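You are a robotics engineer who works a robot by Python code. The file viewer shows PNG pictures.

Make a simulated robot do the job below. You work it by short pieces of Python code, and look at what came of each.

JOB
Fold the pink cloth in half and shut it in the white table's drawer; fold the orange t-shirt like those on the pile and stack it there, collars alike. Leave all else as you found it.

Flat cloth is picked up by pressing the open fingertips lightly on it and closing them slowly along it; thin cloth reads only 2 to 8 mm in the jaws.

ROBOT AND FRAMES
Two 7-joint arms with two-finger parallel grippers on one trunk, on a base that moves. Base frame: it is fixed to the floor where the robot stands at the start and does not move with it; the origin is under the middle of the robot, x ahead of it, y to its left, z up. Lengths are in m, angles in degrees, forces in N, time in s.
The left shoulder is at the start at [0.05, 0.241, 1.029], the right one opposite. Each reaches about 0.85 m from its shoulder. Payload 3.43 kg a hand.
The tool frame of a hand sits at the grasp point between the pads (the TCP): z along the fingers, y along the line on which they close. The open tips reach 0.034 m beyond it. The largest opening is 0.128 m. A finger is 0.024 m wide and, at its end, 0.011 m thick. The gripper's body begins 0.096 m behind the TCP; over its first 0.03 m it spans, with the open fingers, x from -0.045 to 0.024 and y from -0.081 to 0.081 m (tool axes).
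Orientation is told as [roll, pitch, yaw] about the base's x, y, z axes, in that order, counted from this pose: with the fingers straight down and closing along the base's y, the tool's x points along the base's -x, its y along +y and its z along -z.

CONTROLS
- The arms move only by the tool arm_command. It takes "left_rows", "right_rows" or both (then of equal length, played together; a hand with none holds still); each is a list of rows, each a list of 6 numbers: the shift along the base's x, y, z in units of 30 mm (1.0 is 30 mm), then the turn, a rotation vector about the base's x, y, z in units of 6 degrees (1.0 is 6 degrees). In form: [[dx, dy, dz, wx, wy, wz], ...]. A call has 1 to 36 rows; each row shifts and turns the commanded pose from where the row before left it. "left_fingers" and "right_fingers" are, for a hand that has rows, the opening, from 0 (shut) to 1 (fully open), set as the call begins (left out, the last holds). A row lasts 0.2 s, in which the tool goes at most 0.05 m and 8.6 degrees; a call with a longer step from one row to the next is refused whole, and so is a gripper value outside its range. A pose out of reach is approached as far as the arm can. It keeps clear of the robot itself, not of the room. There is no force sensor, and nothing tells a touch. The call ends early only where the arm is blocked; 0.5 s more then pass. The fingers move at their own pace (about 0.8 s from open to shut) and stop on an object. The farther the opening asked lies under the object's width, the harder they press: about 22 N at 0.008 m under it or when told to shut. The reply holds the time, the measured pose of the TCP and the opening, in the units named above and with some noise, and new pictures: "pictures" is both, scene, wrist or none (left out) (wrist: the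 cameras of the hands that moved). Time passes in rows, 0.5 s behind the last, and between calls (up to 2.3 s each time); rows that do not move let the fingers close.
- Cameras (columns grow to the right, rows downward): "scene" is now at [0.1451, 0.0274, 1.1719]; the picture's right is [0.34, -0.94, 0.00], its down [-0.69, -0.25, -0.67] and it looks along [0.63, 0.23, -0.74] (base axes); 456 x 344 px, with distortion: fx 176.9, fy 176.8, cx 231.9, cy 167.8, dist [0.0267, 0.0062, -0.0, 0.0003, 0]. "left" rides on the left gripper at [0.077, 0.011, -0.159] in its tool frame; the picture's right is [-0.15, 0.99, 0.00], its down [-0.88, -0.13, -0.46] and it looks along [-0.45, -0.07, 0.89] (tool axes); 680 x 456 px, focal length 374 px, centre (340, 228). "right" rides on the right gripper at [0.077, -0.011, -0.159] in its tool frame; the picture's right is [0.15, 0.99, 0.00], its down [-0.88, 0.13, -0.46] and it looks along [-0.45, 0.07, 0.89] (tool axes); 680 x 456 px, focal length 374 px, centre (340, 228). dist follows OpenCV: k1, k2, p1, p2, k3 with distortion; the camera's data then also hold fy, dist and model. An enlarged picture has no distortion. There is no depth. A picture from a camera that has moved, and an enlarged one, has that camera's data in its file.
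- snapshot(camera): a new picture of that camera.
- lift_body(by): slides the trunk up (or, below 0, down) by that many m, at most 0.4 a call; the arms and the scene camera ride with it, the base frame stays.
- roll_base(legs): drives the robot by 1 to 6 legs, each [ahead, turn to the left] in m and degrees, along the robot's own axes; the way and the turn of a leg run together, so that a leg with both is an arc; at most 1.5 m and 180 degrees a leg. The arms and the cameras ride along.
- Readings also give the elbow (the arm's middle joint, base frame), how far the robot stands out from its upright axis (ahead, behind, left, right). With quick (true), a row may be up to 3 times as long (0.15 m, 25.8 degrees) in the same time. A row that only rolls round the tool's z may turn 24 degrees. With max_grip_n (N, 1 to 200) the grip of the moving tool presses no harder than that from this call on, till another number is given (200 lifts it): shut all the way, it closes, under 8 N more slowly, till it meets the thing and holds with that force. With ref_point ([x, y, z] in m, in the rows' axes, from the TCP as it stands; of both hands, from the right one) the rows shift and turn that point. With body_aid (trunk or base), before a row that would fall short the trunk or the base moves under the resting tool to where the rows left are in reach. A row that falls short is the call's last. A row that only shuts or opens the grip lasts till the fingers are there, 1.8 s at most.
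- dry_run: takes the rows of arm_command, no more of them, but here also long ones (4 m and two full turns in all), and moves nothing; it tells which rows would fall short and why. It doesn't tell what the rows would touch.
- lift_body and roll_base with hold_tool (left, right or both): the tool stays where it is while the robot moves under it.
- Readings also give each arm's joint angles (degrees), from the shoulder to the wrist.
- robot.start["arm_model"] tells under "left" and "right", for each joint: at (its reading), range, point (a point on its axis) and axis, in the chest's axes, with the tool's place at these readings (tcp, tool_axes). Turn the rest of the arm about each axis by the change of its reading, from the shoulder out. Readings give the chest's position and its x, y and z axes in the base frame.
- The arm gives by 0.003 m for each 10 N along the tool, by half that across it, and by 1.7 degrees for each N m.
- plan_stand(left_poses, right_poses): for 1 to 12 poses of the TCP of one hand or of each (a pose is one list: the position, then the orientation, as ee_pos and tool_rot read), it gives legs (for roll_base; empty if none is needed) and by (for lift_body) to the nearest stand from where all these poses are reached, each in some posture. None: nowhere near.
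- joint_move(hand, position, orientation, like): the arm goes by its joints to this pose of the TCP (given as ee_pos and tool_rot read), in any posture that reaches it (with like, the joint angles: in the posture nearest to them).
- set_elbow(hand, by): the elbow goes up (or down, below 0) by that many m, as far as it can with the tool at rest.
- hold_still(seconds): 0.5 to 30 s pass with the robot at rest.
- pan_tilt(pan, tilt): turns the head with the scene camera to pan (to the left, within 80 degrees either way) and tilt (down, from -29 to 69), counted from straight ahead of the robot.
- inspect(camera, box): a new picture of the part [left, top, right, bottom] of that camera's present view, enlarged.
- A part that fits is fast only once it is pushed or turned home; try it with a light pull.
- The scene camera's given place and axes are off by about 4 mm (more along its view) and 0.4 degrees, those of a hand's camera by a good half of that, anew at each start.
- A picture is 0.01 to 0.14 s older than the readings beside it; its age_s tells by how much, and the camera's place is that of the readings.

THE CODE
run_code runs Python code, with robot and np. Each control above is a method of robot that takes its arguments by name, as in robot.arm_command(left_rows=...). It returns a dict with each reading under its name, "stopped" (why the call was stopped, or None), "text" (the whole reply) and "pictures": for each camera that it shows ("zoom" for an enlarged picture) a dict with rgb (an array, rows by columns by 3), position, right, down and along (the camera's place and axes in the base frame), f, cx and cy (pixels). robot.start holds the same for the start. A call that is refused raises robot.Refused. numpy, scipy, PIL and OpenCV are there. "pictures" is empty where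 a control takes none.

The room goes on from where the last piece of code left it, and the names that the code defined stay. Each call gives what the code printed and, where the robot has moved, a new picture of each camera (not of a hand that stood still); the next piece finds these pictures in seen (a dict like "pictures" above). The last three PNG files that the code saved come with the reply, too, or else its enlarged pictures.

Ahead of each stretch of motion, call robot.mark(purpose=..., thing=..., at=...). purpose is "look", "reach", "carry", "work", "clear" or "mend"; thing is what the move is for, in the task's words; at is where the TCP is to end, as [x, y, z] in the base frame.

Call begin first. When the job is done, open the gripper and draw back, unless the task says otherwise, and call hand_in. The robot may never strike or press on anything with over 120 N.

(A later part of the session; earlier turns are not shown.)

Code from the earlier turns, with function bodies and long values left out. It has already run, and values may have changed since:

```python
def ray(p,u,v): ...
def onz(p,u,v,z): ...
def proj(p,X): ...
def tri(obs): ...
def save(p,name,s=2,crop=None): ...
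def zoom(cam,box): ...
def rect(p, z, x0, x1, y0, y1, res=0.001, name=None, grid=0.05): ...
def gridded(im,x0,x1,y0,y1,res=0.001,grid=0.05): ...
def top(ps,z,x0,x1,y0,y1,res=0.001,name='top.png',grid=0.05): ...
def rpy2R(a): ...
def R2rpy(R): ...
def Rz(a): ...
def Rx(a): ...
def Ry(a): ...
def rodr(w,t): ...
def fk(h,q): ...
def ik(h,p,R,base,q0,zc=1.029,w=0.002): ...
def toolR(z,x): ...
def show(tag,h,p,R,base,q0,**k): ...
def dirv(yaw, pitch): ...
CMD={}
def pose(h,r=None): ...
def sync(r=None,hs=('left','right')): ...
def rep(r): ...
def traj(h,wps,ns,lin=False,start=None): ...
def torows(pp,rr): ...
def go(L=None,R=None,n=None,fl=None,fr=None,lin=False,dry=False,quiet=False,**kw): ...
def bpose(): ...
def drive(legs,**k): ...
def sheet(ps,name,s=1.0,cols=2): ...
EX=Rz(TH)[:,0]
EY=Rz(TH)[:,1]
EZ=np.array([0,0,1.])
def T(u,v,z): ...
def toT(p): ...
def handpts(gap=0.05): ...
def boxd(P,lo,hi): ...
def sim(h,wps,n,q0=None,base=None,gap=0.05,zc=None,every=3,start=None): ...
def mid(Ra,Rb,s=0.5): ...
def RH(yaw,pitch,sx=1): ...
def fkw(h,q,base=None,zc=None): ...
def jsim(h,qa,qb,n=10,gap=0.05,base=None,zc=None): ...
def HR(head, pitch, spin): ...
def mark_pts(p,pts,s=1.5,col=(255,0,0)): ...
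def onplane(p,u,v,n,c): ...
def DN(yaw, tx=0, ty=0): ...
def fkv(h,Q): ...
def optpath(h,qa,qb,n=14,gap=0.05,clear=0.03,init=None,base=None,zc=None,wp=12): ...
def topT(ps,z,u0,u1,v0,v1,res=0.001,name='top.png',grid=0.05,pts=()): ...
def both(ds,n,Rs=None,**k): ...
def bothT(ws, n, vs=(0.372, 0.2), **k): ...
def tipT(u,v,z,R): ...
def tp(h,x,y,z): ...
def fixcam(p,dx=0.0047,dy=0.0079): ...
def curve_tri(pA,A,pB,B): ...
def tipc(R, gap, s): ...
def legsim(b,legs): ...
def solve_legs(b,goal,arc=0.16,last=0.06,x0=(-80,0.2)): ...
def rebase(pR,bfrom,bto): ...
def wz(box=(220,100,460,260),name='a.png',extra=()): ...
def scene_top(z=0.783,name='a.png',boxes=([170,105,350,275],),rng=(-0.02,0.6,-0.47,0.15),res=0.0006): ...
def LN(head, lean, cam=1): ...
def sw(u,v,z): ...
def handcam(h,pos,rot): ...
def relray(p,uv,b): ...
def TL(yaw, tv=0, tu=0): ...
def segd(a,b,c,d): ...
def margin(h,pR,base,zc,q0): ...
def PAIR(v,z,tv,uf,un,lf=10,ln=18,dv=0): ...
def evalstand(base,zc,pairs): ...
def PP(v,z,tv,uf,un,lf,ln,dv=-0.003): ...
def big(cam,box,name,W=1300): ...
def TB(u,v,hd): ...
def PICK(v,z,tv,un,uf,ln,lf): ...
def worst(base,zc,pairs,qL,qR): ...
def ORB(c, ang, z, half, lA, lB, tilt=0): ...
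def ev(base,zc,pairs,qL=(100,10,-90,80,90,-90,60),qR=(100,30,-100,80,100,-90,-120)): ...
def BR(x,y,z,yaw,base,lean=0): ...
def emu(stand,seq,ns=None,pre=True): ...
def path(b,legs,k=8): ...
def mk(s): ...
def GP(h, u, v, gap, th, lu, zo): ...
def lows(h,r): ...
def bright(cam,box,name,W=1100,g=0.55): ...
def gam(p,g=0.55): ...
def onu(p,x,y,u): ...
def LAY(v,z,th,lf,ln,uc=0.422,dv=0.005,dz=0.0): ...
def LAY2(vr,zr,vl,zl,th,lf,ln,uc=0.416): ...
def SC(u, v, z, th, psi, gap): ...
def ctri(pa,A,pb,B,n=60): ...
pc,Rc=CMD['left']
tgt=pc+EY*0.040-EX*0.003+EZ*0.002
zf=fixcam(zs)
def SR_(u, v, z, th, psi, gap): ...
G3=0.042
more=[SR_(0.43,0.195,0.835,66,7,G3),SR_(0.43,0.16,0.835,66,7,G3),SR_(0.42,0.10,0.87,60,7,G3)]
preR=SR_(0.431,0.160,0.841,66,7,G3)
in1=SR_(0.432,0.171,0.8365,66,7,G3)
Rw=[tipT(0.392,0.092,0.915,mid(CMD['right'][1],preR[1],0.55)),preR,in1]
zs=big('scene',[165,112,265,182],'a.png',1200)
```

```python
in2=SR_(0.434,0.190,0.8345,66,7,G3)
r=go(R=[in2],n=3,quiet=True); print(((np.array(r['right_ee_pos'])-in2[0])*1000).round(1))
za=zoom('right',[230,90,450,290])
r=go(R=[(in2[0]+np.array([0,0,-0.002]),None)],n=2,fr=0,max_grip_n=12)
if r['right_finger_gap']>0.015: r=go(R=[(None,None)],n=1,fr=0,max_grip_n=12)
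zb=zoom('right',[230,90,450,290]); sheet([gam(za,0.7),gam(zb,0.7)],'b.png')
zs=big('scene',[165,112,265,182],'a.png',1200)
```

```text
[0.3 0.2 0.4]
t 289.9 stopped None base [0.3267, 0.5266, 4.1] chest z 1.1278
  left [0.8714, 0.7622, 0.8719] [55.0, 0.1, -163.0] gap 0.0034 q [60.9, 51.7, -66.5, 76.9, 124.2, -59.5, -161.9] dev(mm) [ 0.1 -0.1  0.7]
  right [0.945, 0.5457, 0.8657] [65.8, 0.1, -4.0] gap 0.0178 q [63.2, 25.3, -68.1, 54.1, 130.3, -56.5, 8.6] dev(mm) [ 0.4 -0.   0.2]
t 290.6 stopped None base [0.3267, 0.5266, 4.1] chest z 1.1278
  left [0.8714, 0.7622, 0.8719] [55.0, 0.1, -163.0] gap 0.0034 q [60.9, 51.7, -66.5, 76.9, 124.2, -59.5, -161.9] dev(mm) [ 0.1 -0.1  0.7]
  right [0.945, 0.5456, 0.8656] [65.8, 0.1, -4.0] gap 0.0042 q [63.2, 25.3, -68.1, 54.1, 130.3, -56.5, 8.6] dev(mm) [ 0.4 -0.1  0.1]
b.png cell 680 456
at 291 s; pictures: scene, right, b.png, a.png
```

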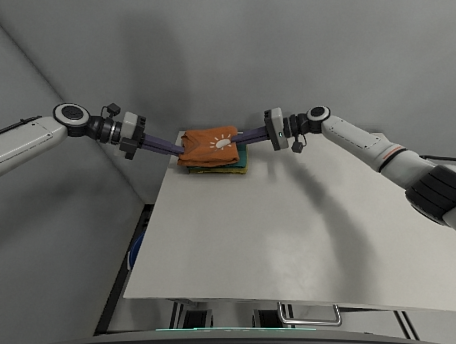

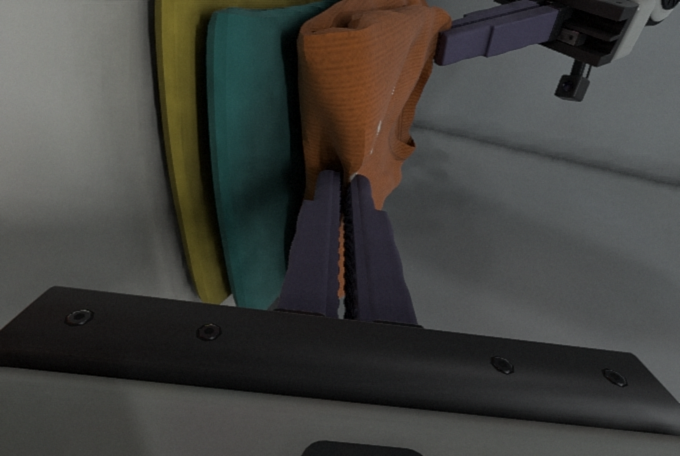

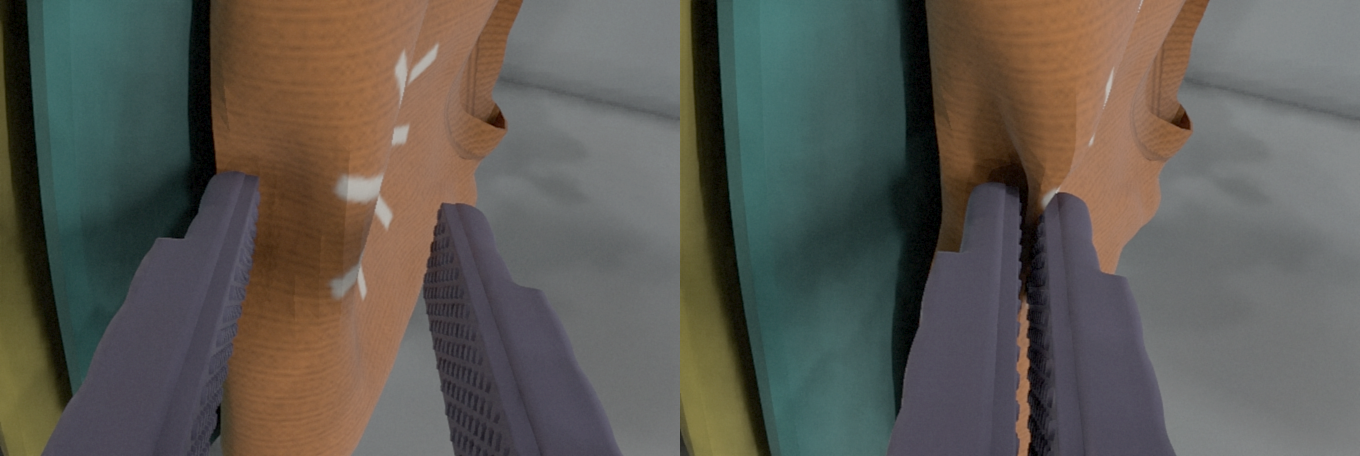

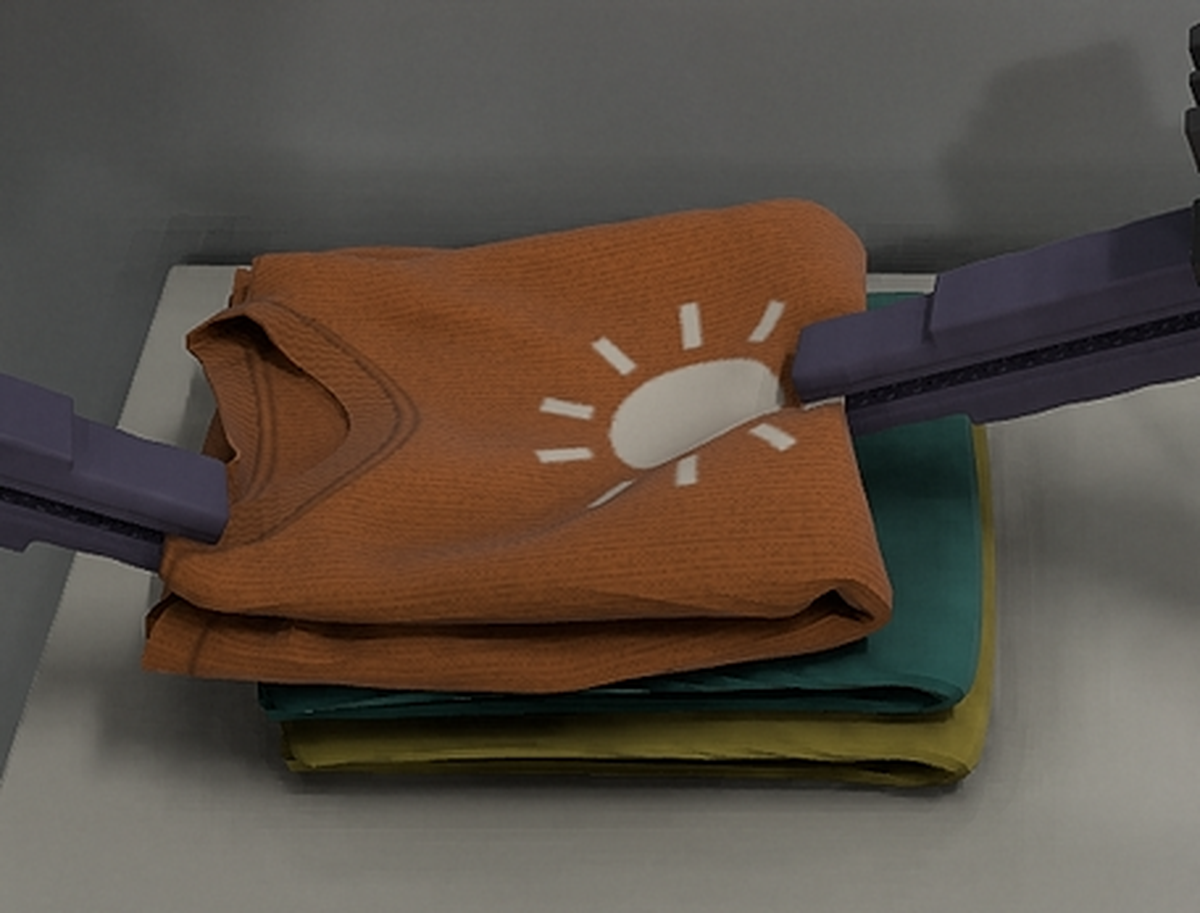

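```python
pl_,pr_=CMD['left'][0],CMD['right'][0]
r=go(L=[(pl_-EY*0.035,None)],R=[(pr_-EY*0.039,None)],n=7,fl=0,fr=0,max_grip_n=15)
zs=big('scene',[165,112,265,182],'a.png',1200); topT(fixcam(zs),0.835,0.29,0.56,0.10,0.42,0.0004,'b.png',grid=0.02)
```

```text
t 292.6 stopped None base [0.3266, 0.5266, 4.1] chest z 1.1278
  left [0.8737, 0.7266, 0.8715] [55.0, 0.1, -163.0] gap 0.0034 q [62.4, 49.4, -69.4, 79.8, 122.2, -55.2, -157.7] dev(mm) [ 0.5 -0.7  0.3]
  right [0.9472, 0.5067, 0.8655] [65.9, 0.1, -3.9] gap 0.0044 q [63.4, 29.1, -68.3, 53.6, 133.2, -59.8, 5.6] dev(mm) [ 0.5 -0.1 -0. ]
at 293 s; pictures: scene, right, left, a.png, b.png
```

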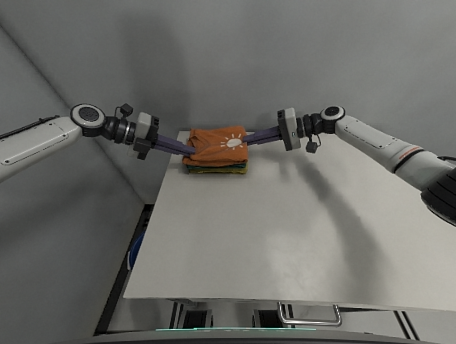

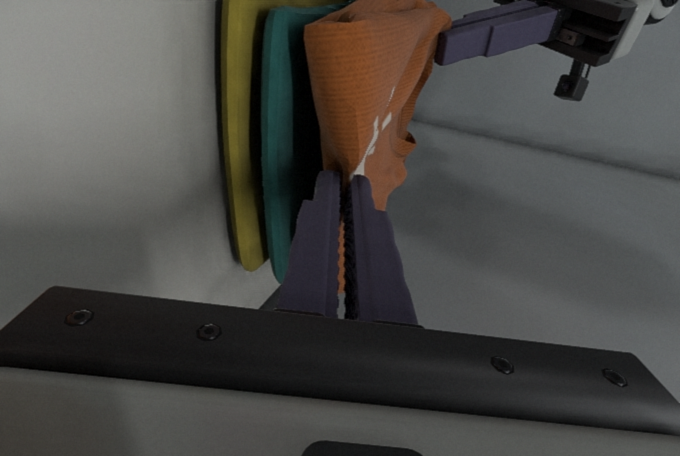

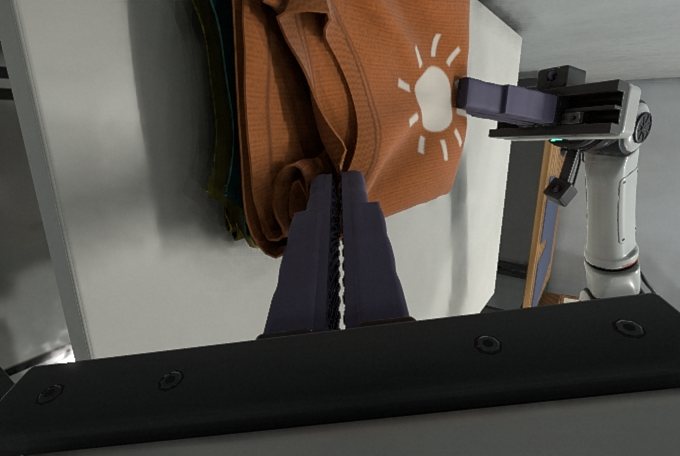

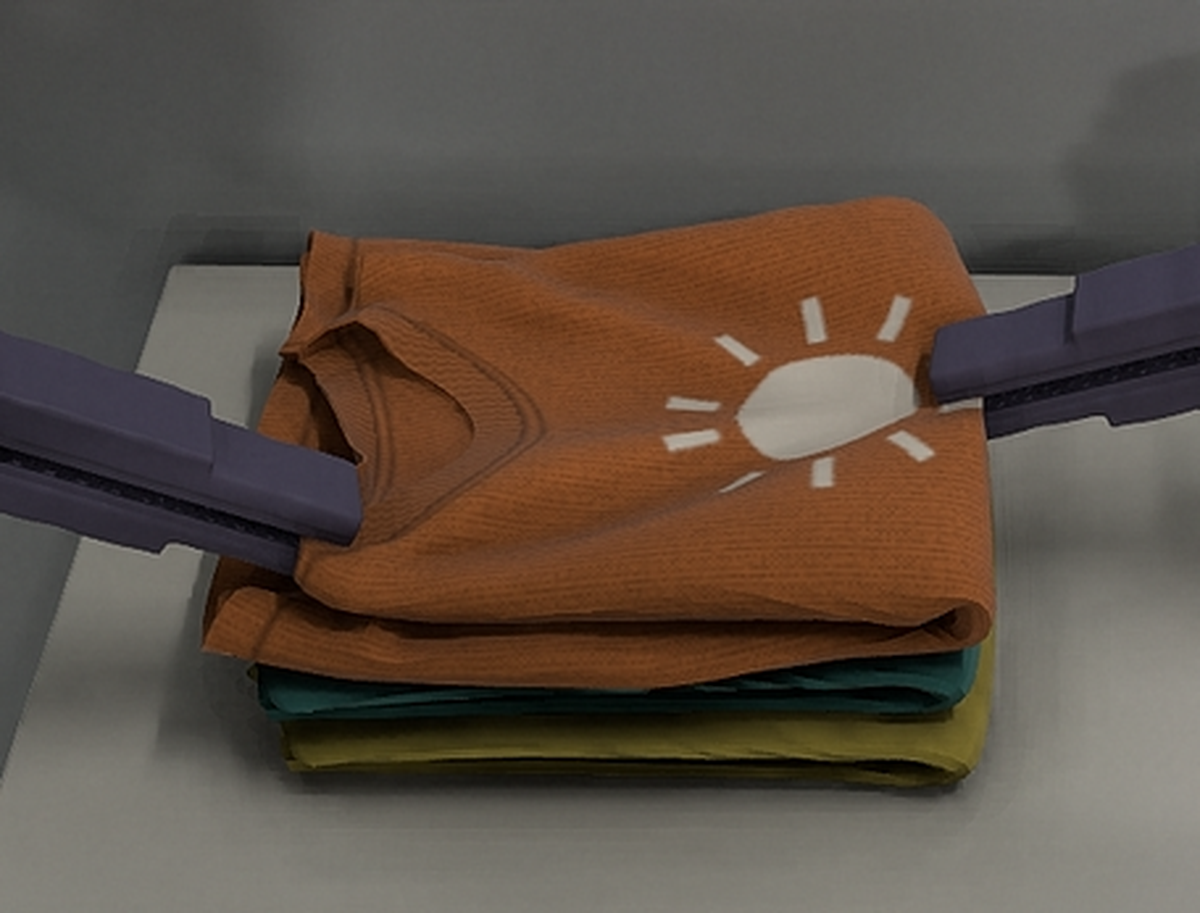

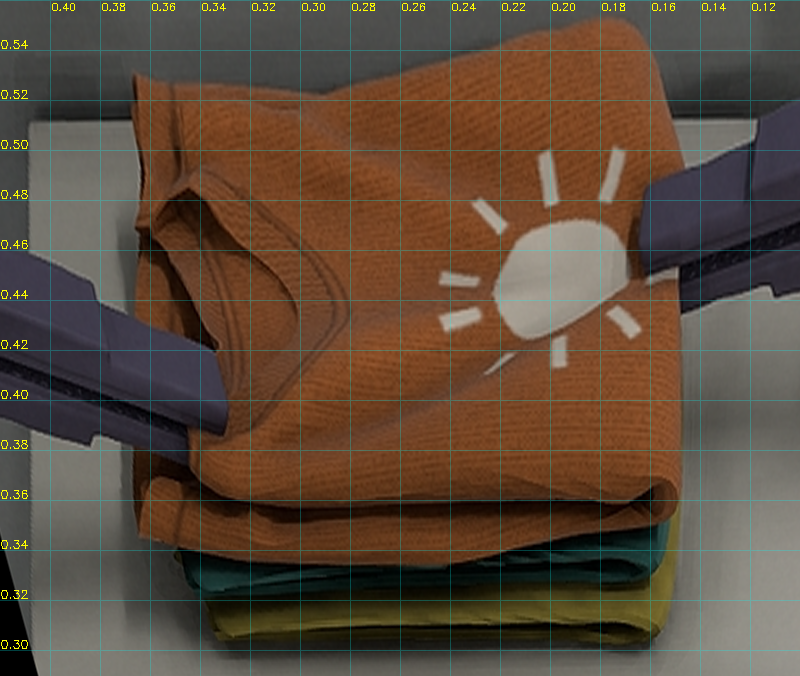

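```python
pl_,Rl_=CMD['left'];pr_,Rr_=CMD['right']
back=tipT(0.36,0.04,0.92,TL(0,35,12))
Rw=[(pr_+EZ*0.001,None),(pr_-EY*0.035+EZ*0.002,None),(pr_-EY*0.075-EX*0.015+EZ*0.022,mid(Rr_,back[1],0.3)),back]
Lw=[(pl_,None),(pl_,None),(pl_+EY*0.014-EX*0.001,None),(pl_+EY*0.023-EX*0.002-EZ*0.002,None)]
r=go(L=Lw,R=Rw,n=[3,4,4,5],dry=True)
if 'every row is in reach' in r['text']:
    robot.mark(purpose='mend',thing='orange t-shirt (draw collar half level with hem)',at=[float(x) for x in Lw[-1][0]])
    r=go(L=Lw,R=Rw,n=[3,4,4,5],fl=0,fr=0.045)
    zs=big('scene',[165,112,265,182],'a.png',1200); topT(fixcam(zs),0.835,0.29,0.56,0.10,0.42,0.0004,'b.png',grid=0.02)
```

```text
left rows 16 max step 0.005 m 0.0 deg
right rows 16 max step 0.023 m 4.5 deg
every row is in reach
t 296.8 stopped None base [0.3267, 0.5266, 4.1] chest z 1.1276
  left [0.8707, 0.7495, 0.8698] [55.0, 0.1, -163.0] gap 0.0034 q [61.3, 51.2, -67.9, 78.4, 123.8, -57.6, -160.6] dev(mm) [ 0.8 -0.7  0.6]
  right [0.8749, 0.3937, 0.9467] [35.6, -10.0, -4.2] gap 0.0444 q [84.3, 55.6, -80.8, 96.0, 105.6, -62.6, 41.6] dev(mm) [ 0.6 -1.3 -0.5]
at 297 s; pictures: scene, right, left, a.png, b.png
```

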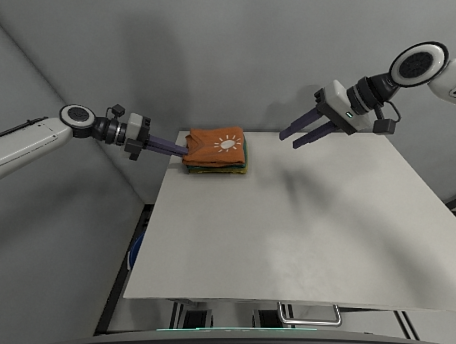

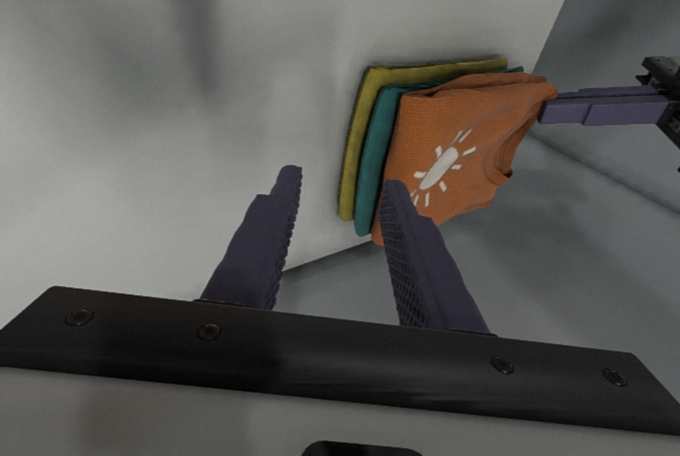

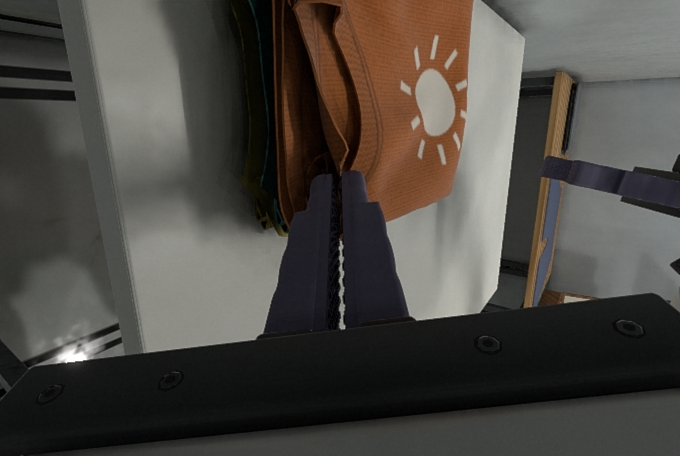

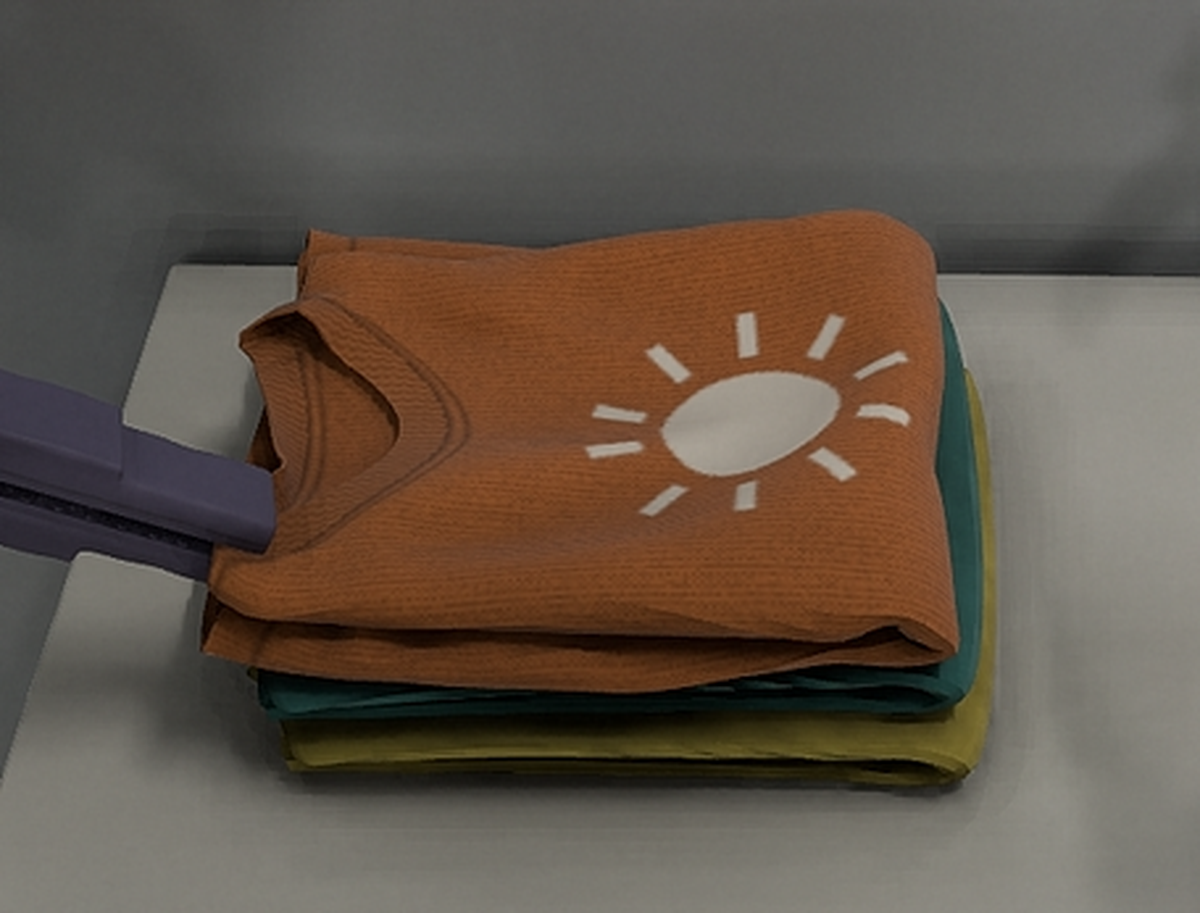

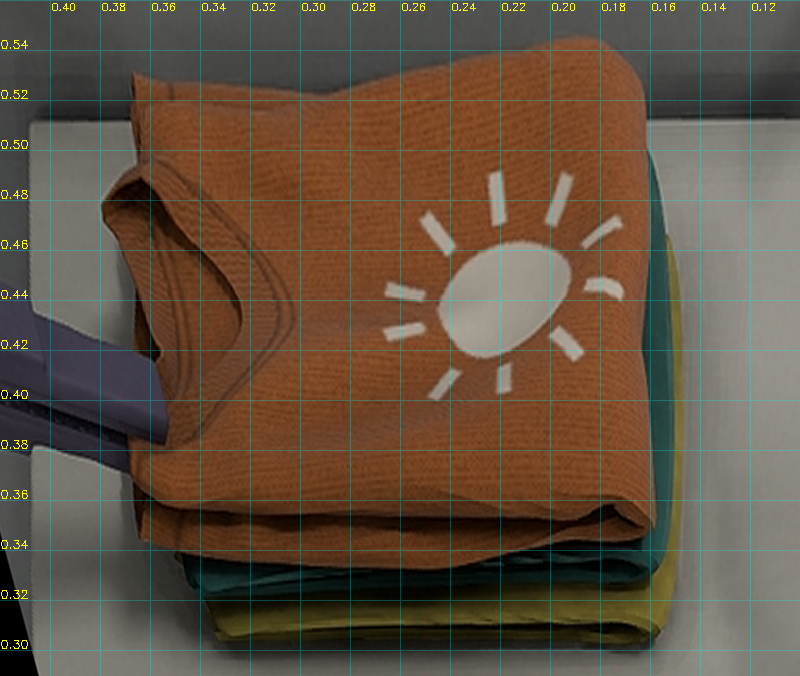

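```python
pl_,Rl_=CMD['left']
backL=tipT(0.27,0.43,0.93,Rz(30)@TL(-180,-30,0))
Lw=[(pl_+EZ*0.002,None),(pl_+EY*0.04-EX*0.004+EZ*0.003,None),(pl_+EY*0.07-EX*0.03+EZ*0.03,mid(Rl_,backL[1],0.3)),backL]
sim('left',Lw,[3,4,3,5],gap=0.032)
r=go(L=Lw,n=[3,4,3,5],dry=True)
if 'every row is in reach' in r['text']:
    robot.mark(purpose='clear',thing='orange t-shirt',at=[float(x) for x in backL[0]])
    r=go(L=Lw,n=[3,4,3,5],fl=0.034,max_grip_n=200); print(toT(r['left_elbow']).round(3))
    zs=big('scene',[165,112,265,182],'a.png',1200); topT(fixcam(zs),0.84,0.29,0.56,0.10,0.42,0.0004,'b.png',grid=0.02)
```

```text
3 [0.87  0.75  0.871] [  61.   52.  -68.   79.  124.  -58. -161.] err 0.000 0.0 elb [0.53 1.02 1.04] {'top': 0.05, 'drawer': 0.1, 'handle': 0.476, 'pile': 0.002}
6 [0.866 0.778 0.872] [  61.   54.  -66.   76.  126.  -61. -164.] err 0.000 0.0 elb [0.52 1.02 1.04] {'top': 0.05, 'drawer': 0.12, 'handle': 0.491, 'pile': 0.014}
9 [0.848 0.813 0.888] [  63.   61.  -67.   82.  123.  -62. -157.] err 0.000 0.0 elb [0.49 1.04 1.06] {'top': 0.065, 'drawer': 0.16, 'handle': 0.508, 'pile': 0.053}
12 [0.81  0.818 0.921] [  70.   69.  -69.   98.  111.  -63. -136.] err 0.000 0.0 elb [0.46 1.06 1.09] {'top': 0.098, 'drawer': 0.189, 'handle': 0.502, 'pile': 0.085}
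15 [0.76  0.813 0.959] [  78.   73.  -69.  114.  101.  -72. -112.] err 0.000 0.0 elb [0.44 1.07 1.11] {'top': 0.137, 'drawer': 0.219, 'handle': 0.489, 'pile': 0.128}
left rows 15 max step 0.023 m 4.1 deg
every row is in reach
t 300.7 stopped None base [0.3267, 0.5266, 4.1] chest z 1.1282
  left [0.7601, 0.8135, 0.9601] [30.0, -0.1, -146.9] gap 0.0344 q [78.8, 72.4, -70.1, 113.9, 101.3, -71.7, -111.2] dev(mm) [0.  0.3 0.7]
  right [0.8749, 0.3948, 0.9465] [35.7, -9.8, -4.1] gap 0.0444 q [84.1, 55.5, -80.7, 95.8, 105.8, -62.5, 41.4] dev(mm) [ 0.6 -0.2 -0.7]
[-0.038  0.72   1.113]
at 301 s; pictures: scene, left, a.png, b.png
```

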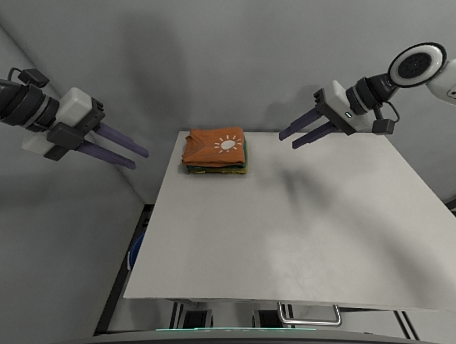

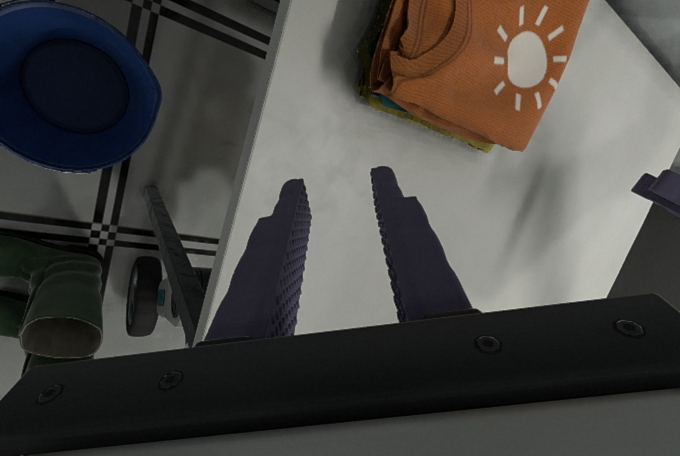

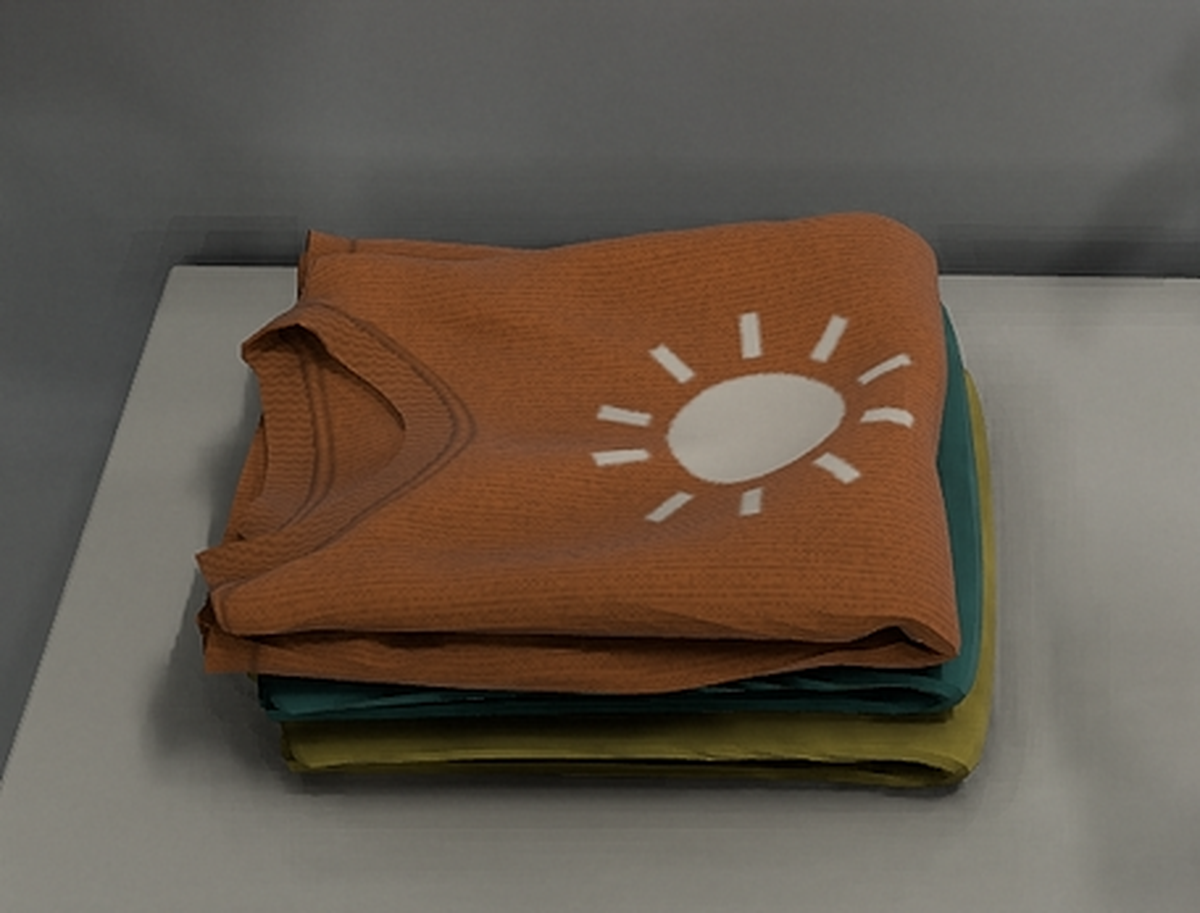

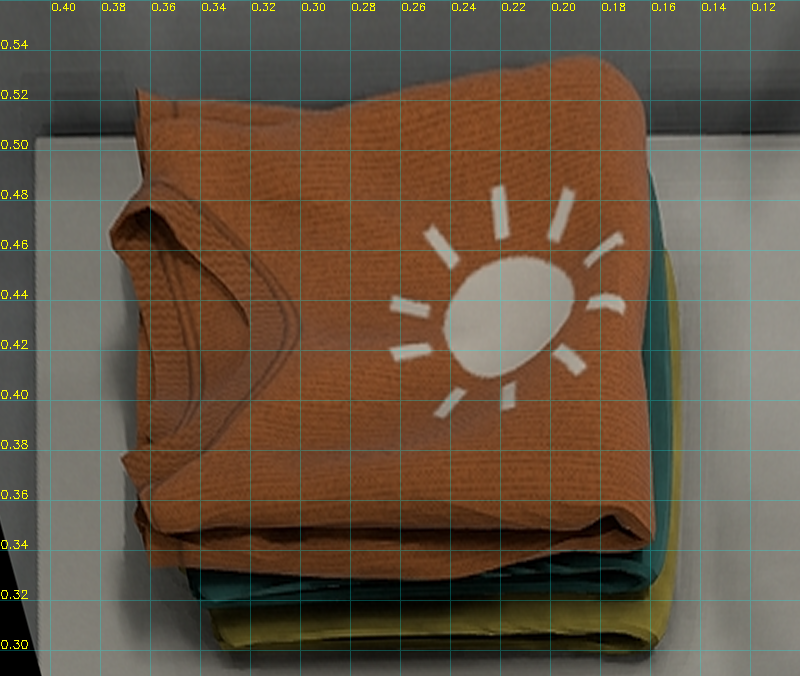

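```python
finL=tipT(0.20,0.33,0.95,Rz(55)@TL(-180,-8,0)); finR=tipT(0.22,-0.02,0.95,Rz(20)@TL(0,12,8))
q=sim('left',[finL],[8],gap=0.128,every=4)
r=go(L=[finL],R=[finR],n=8,dry=True)
if 'every row is in reach' in r['text']:
    robot.mark(purpose='clear',thing='orange t-shirt',at=[float(x) for x in finL[0]])
    r=go(L=[finL],R=[finR],n=8,fl=0.128,fr=0.128,max_grip_n=200); print(toT(r['left_elbow']).round(3))
    zh=fixcam(zoom('scene',[240,280,380,340])); topT(zh,0.6915,-0.08,0.04,-0.14,0.14,0.0003,'b.png',grid=0.02)
    zs=big('scene',[165,112,265,182],'a.png',1000)
    sc=fixcam(robot.snapshot(camera='scene')['pictures']['scene']); topT(sc,0.78,-0.06,0.64,-0.5,0.5,0.001,'c.png',grid=0.1)
```

```text
4 [0.73  0.756 0.972] [ 86.  62. -72. 122.  94. -84. -77.] err 0.000 0.0 elb [0.5  1.05 1.12] {'top': 0.135, 'drawer': 0.205, 'handle': 0.444, 'pile': 0.139}
8 [0.701 0.698 0.984] [ 94.  45. -76. 122.  96. -97. -48.] err 0.000 0.0 elb [0.58 0.99 1.15] {'top': 0.16, 'drawer': 0.199, 'handle': 0.395, 'pile': 0.146}
left rows 8 max step 0.016 m 4.1 deg
right rows 8 max step 0.019 m 4.0 deg
every row is in reach
t 302.8 stopped None base [0.3266, 0.5266, 4.1] chest z 1.1279
  left [0.701, 0.6974, 0.9842] [7.9, 0.3, -121.9] gap 0.1279 q [94.4, 43.4, -76.6, 121.5, 95.8, -96.6, -47.5] dev(mm) [ 0.2 -0.4  0.5]
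  right [0.7427, 0.3386, 0.9828] [12.0, -7.7, 21.2] gap 0.1278 q [96.2, 63.8, -80.8, 118.4, 104.1, -88.1, 38.6] dev(mm) [ 0.5 -0.  -0.1]
[0.091 0.632 1.151]
at 303 s; pictures: scene, right, left, b.png, a.png, c.png
```

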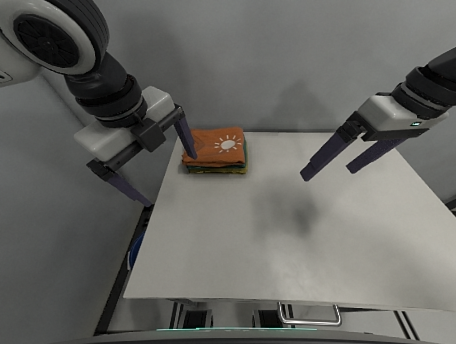

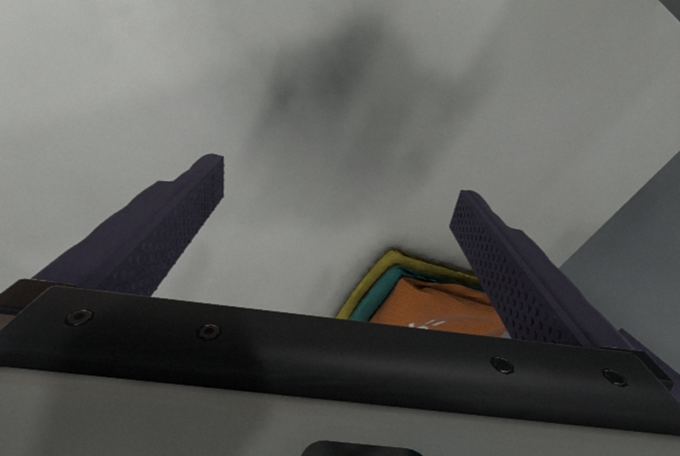

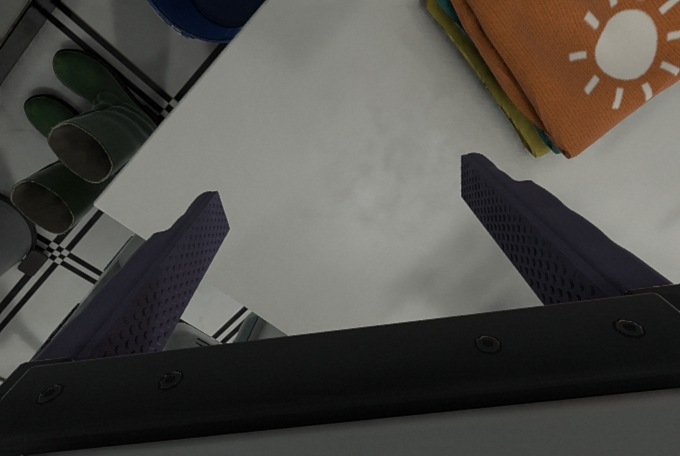

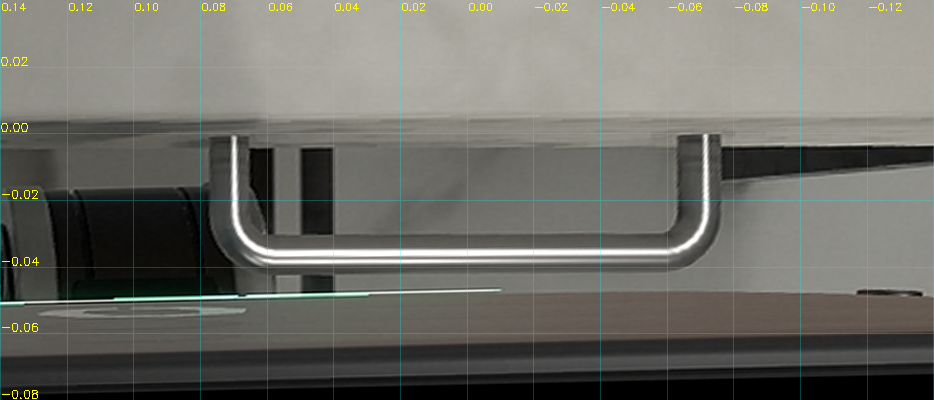

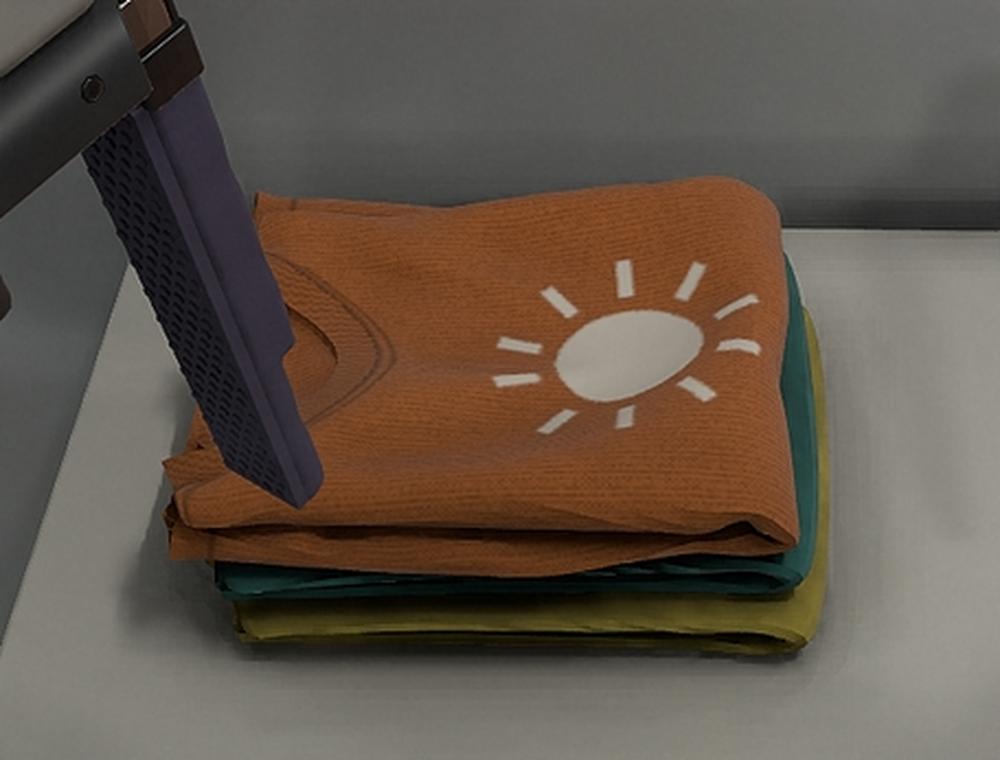

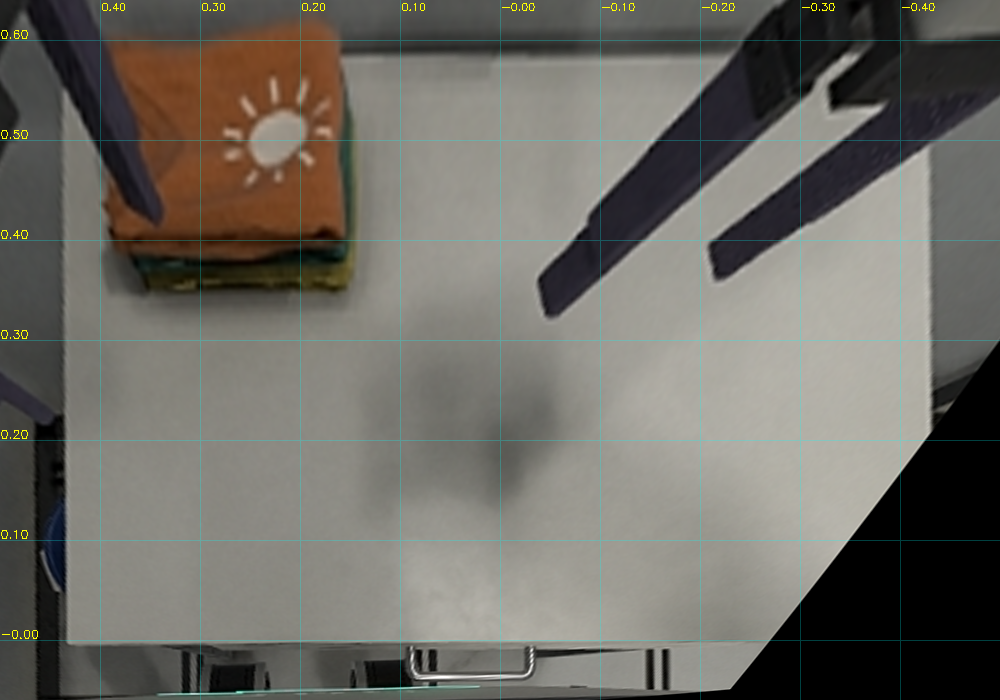

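Request:
hand_in()

```text
Handed in.
```

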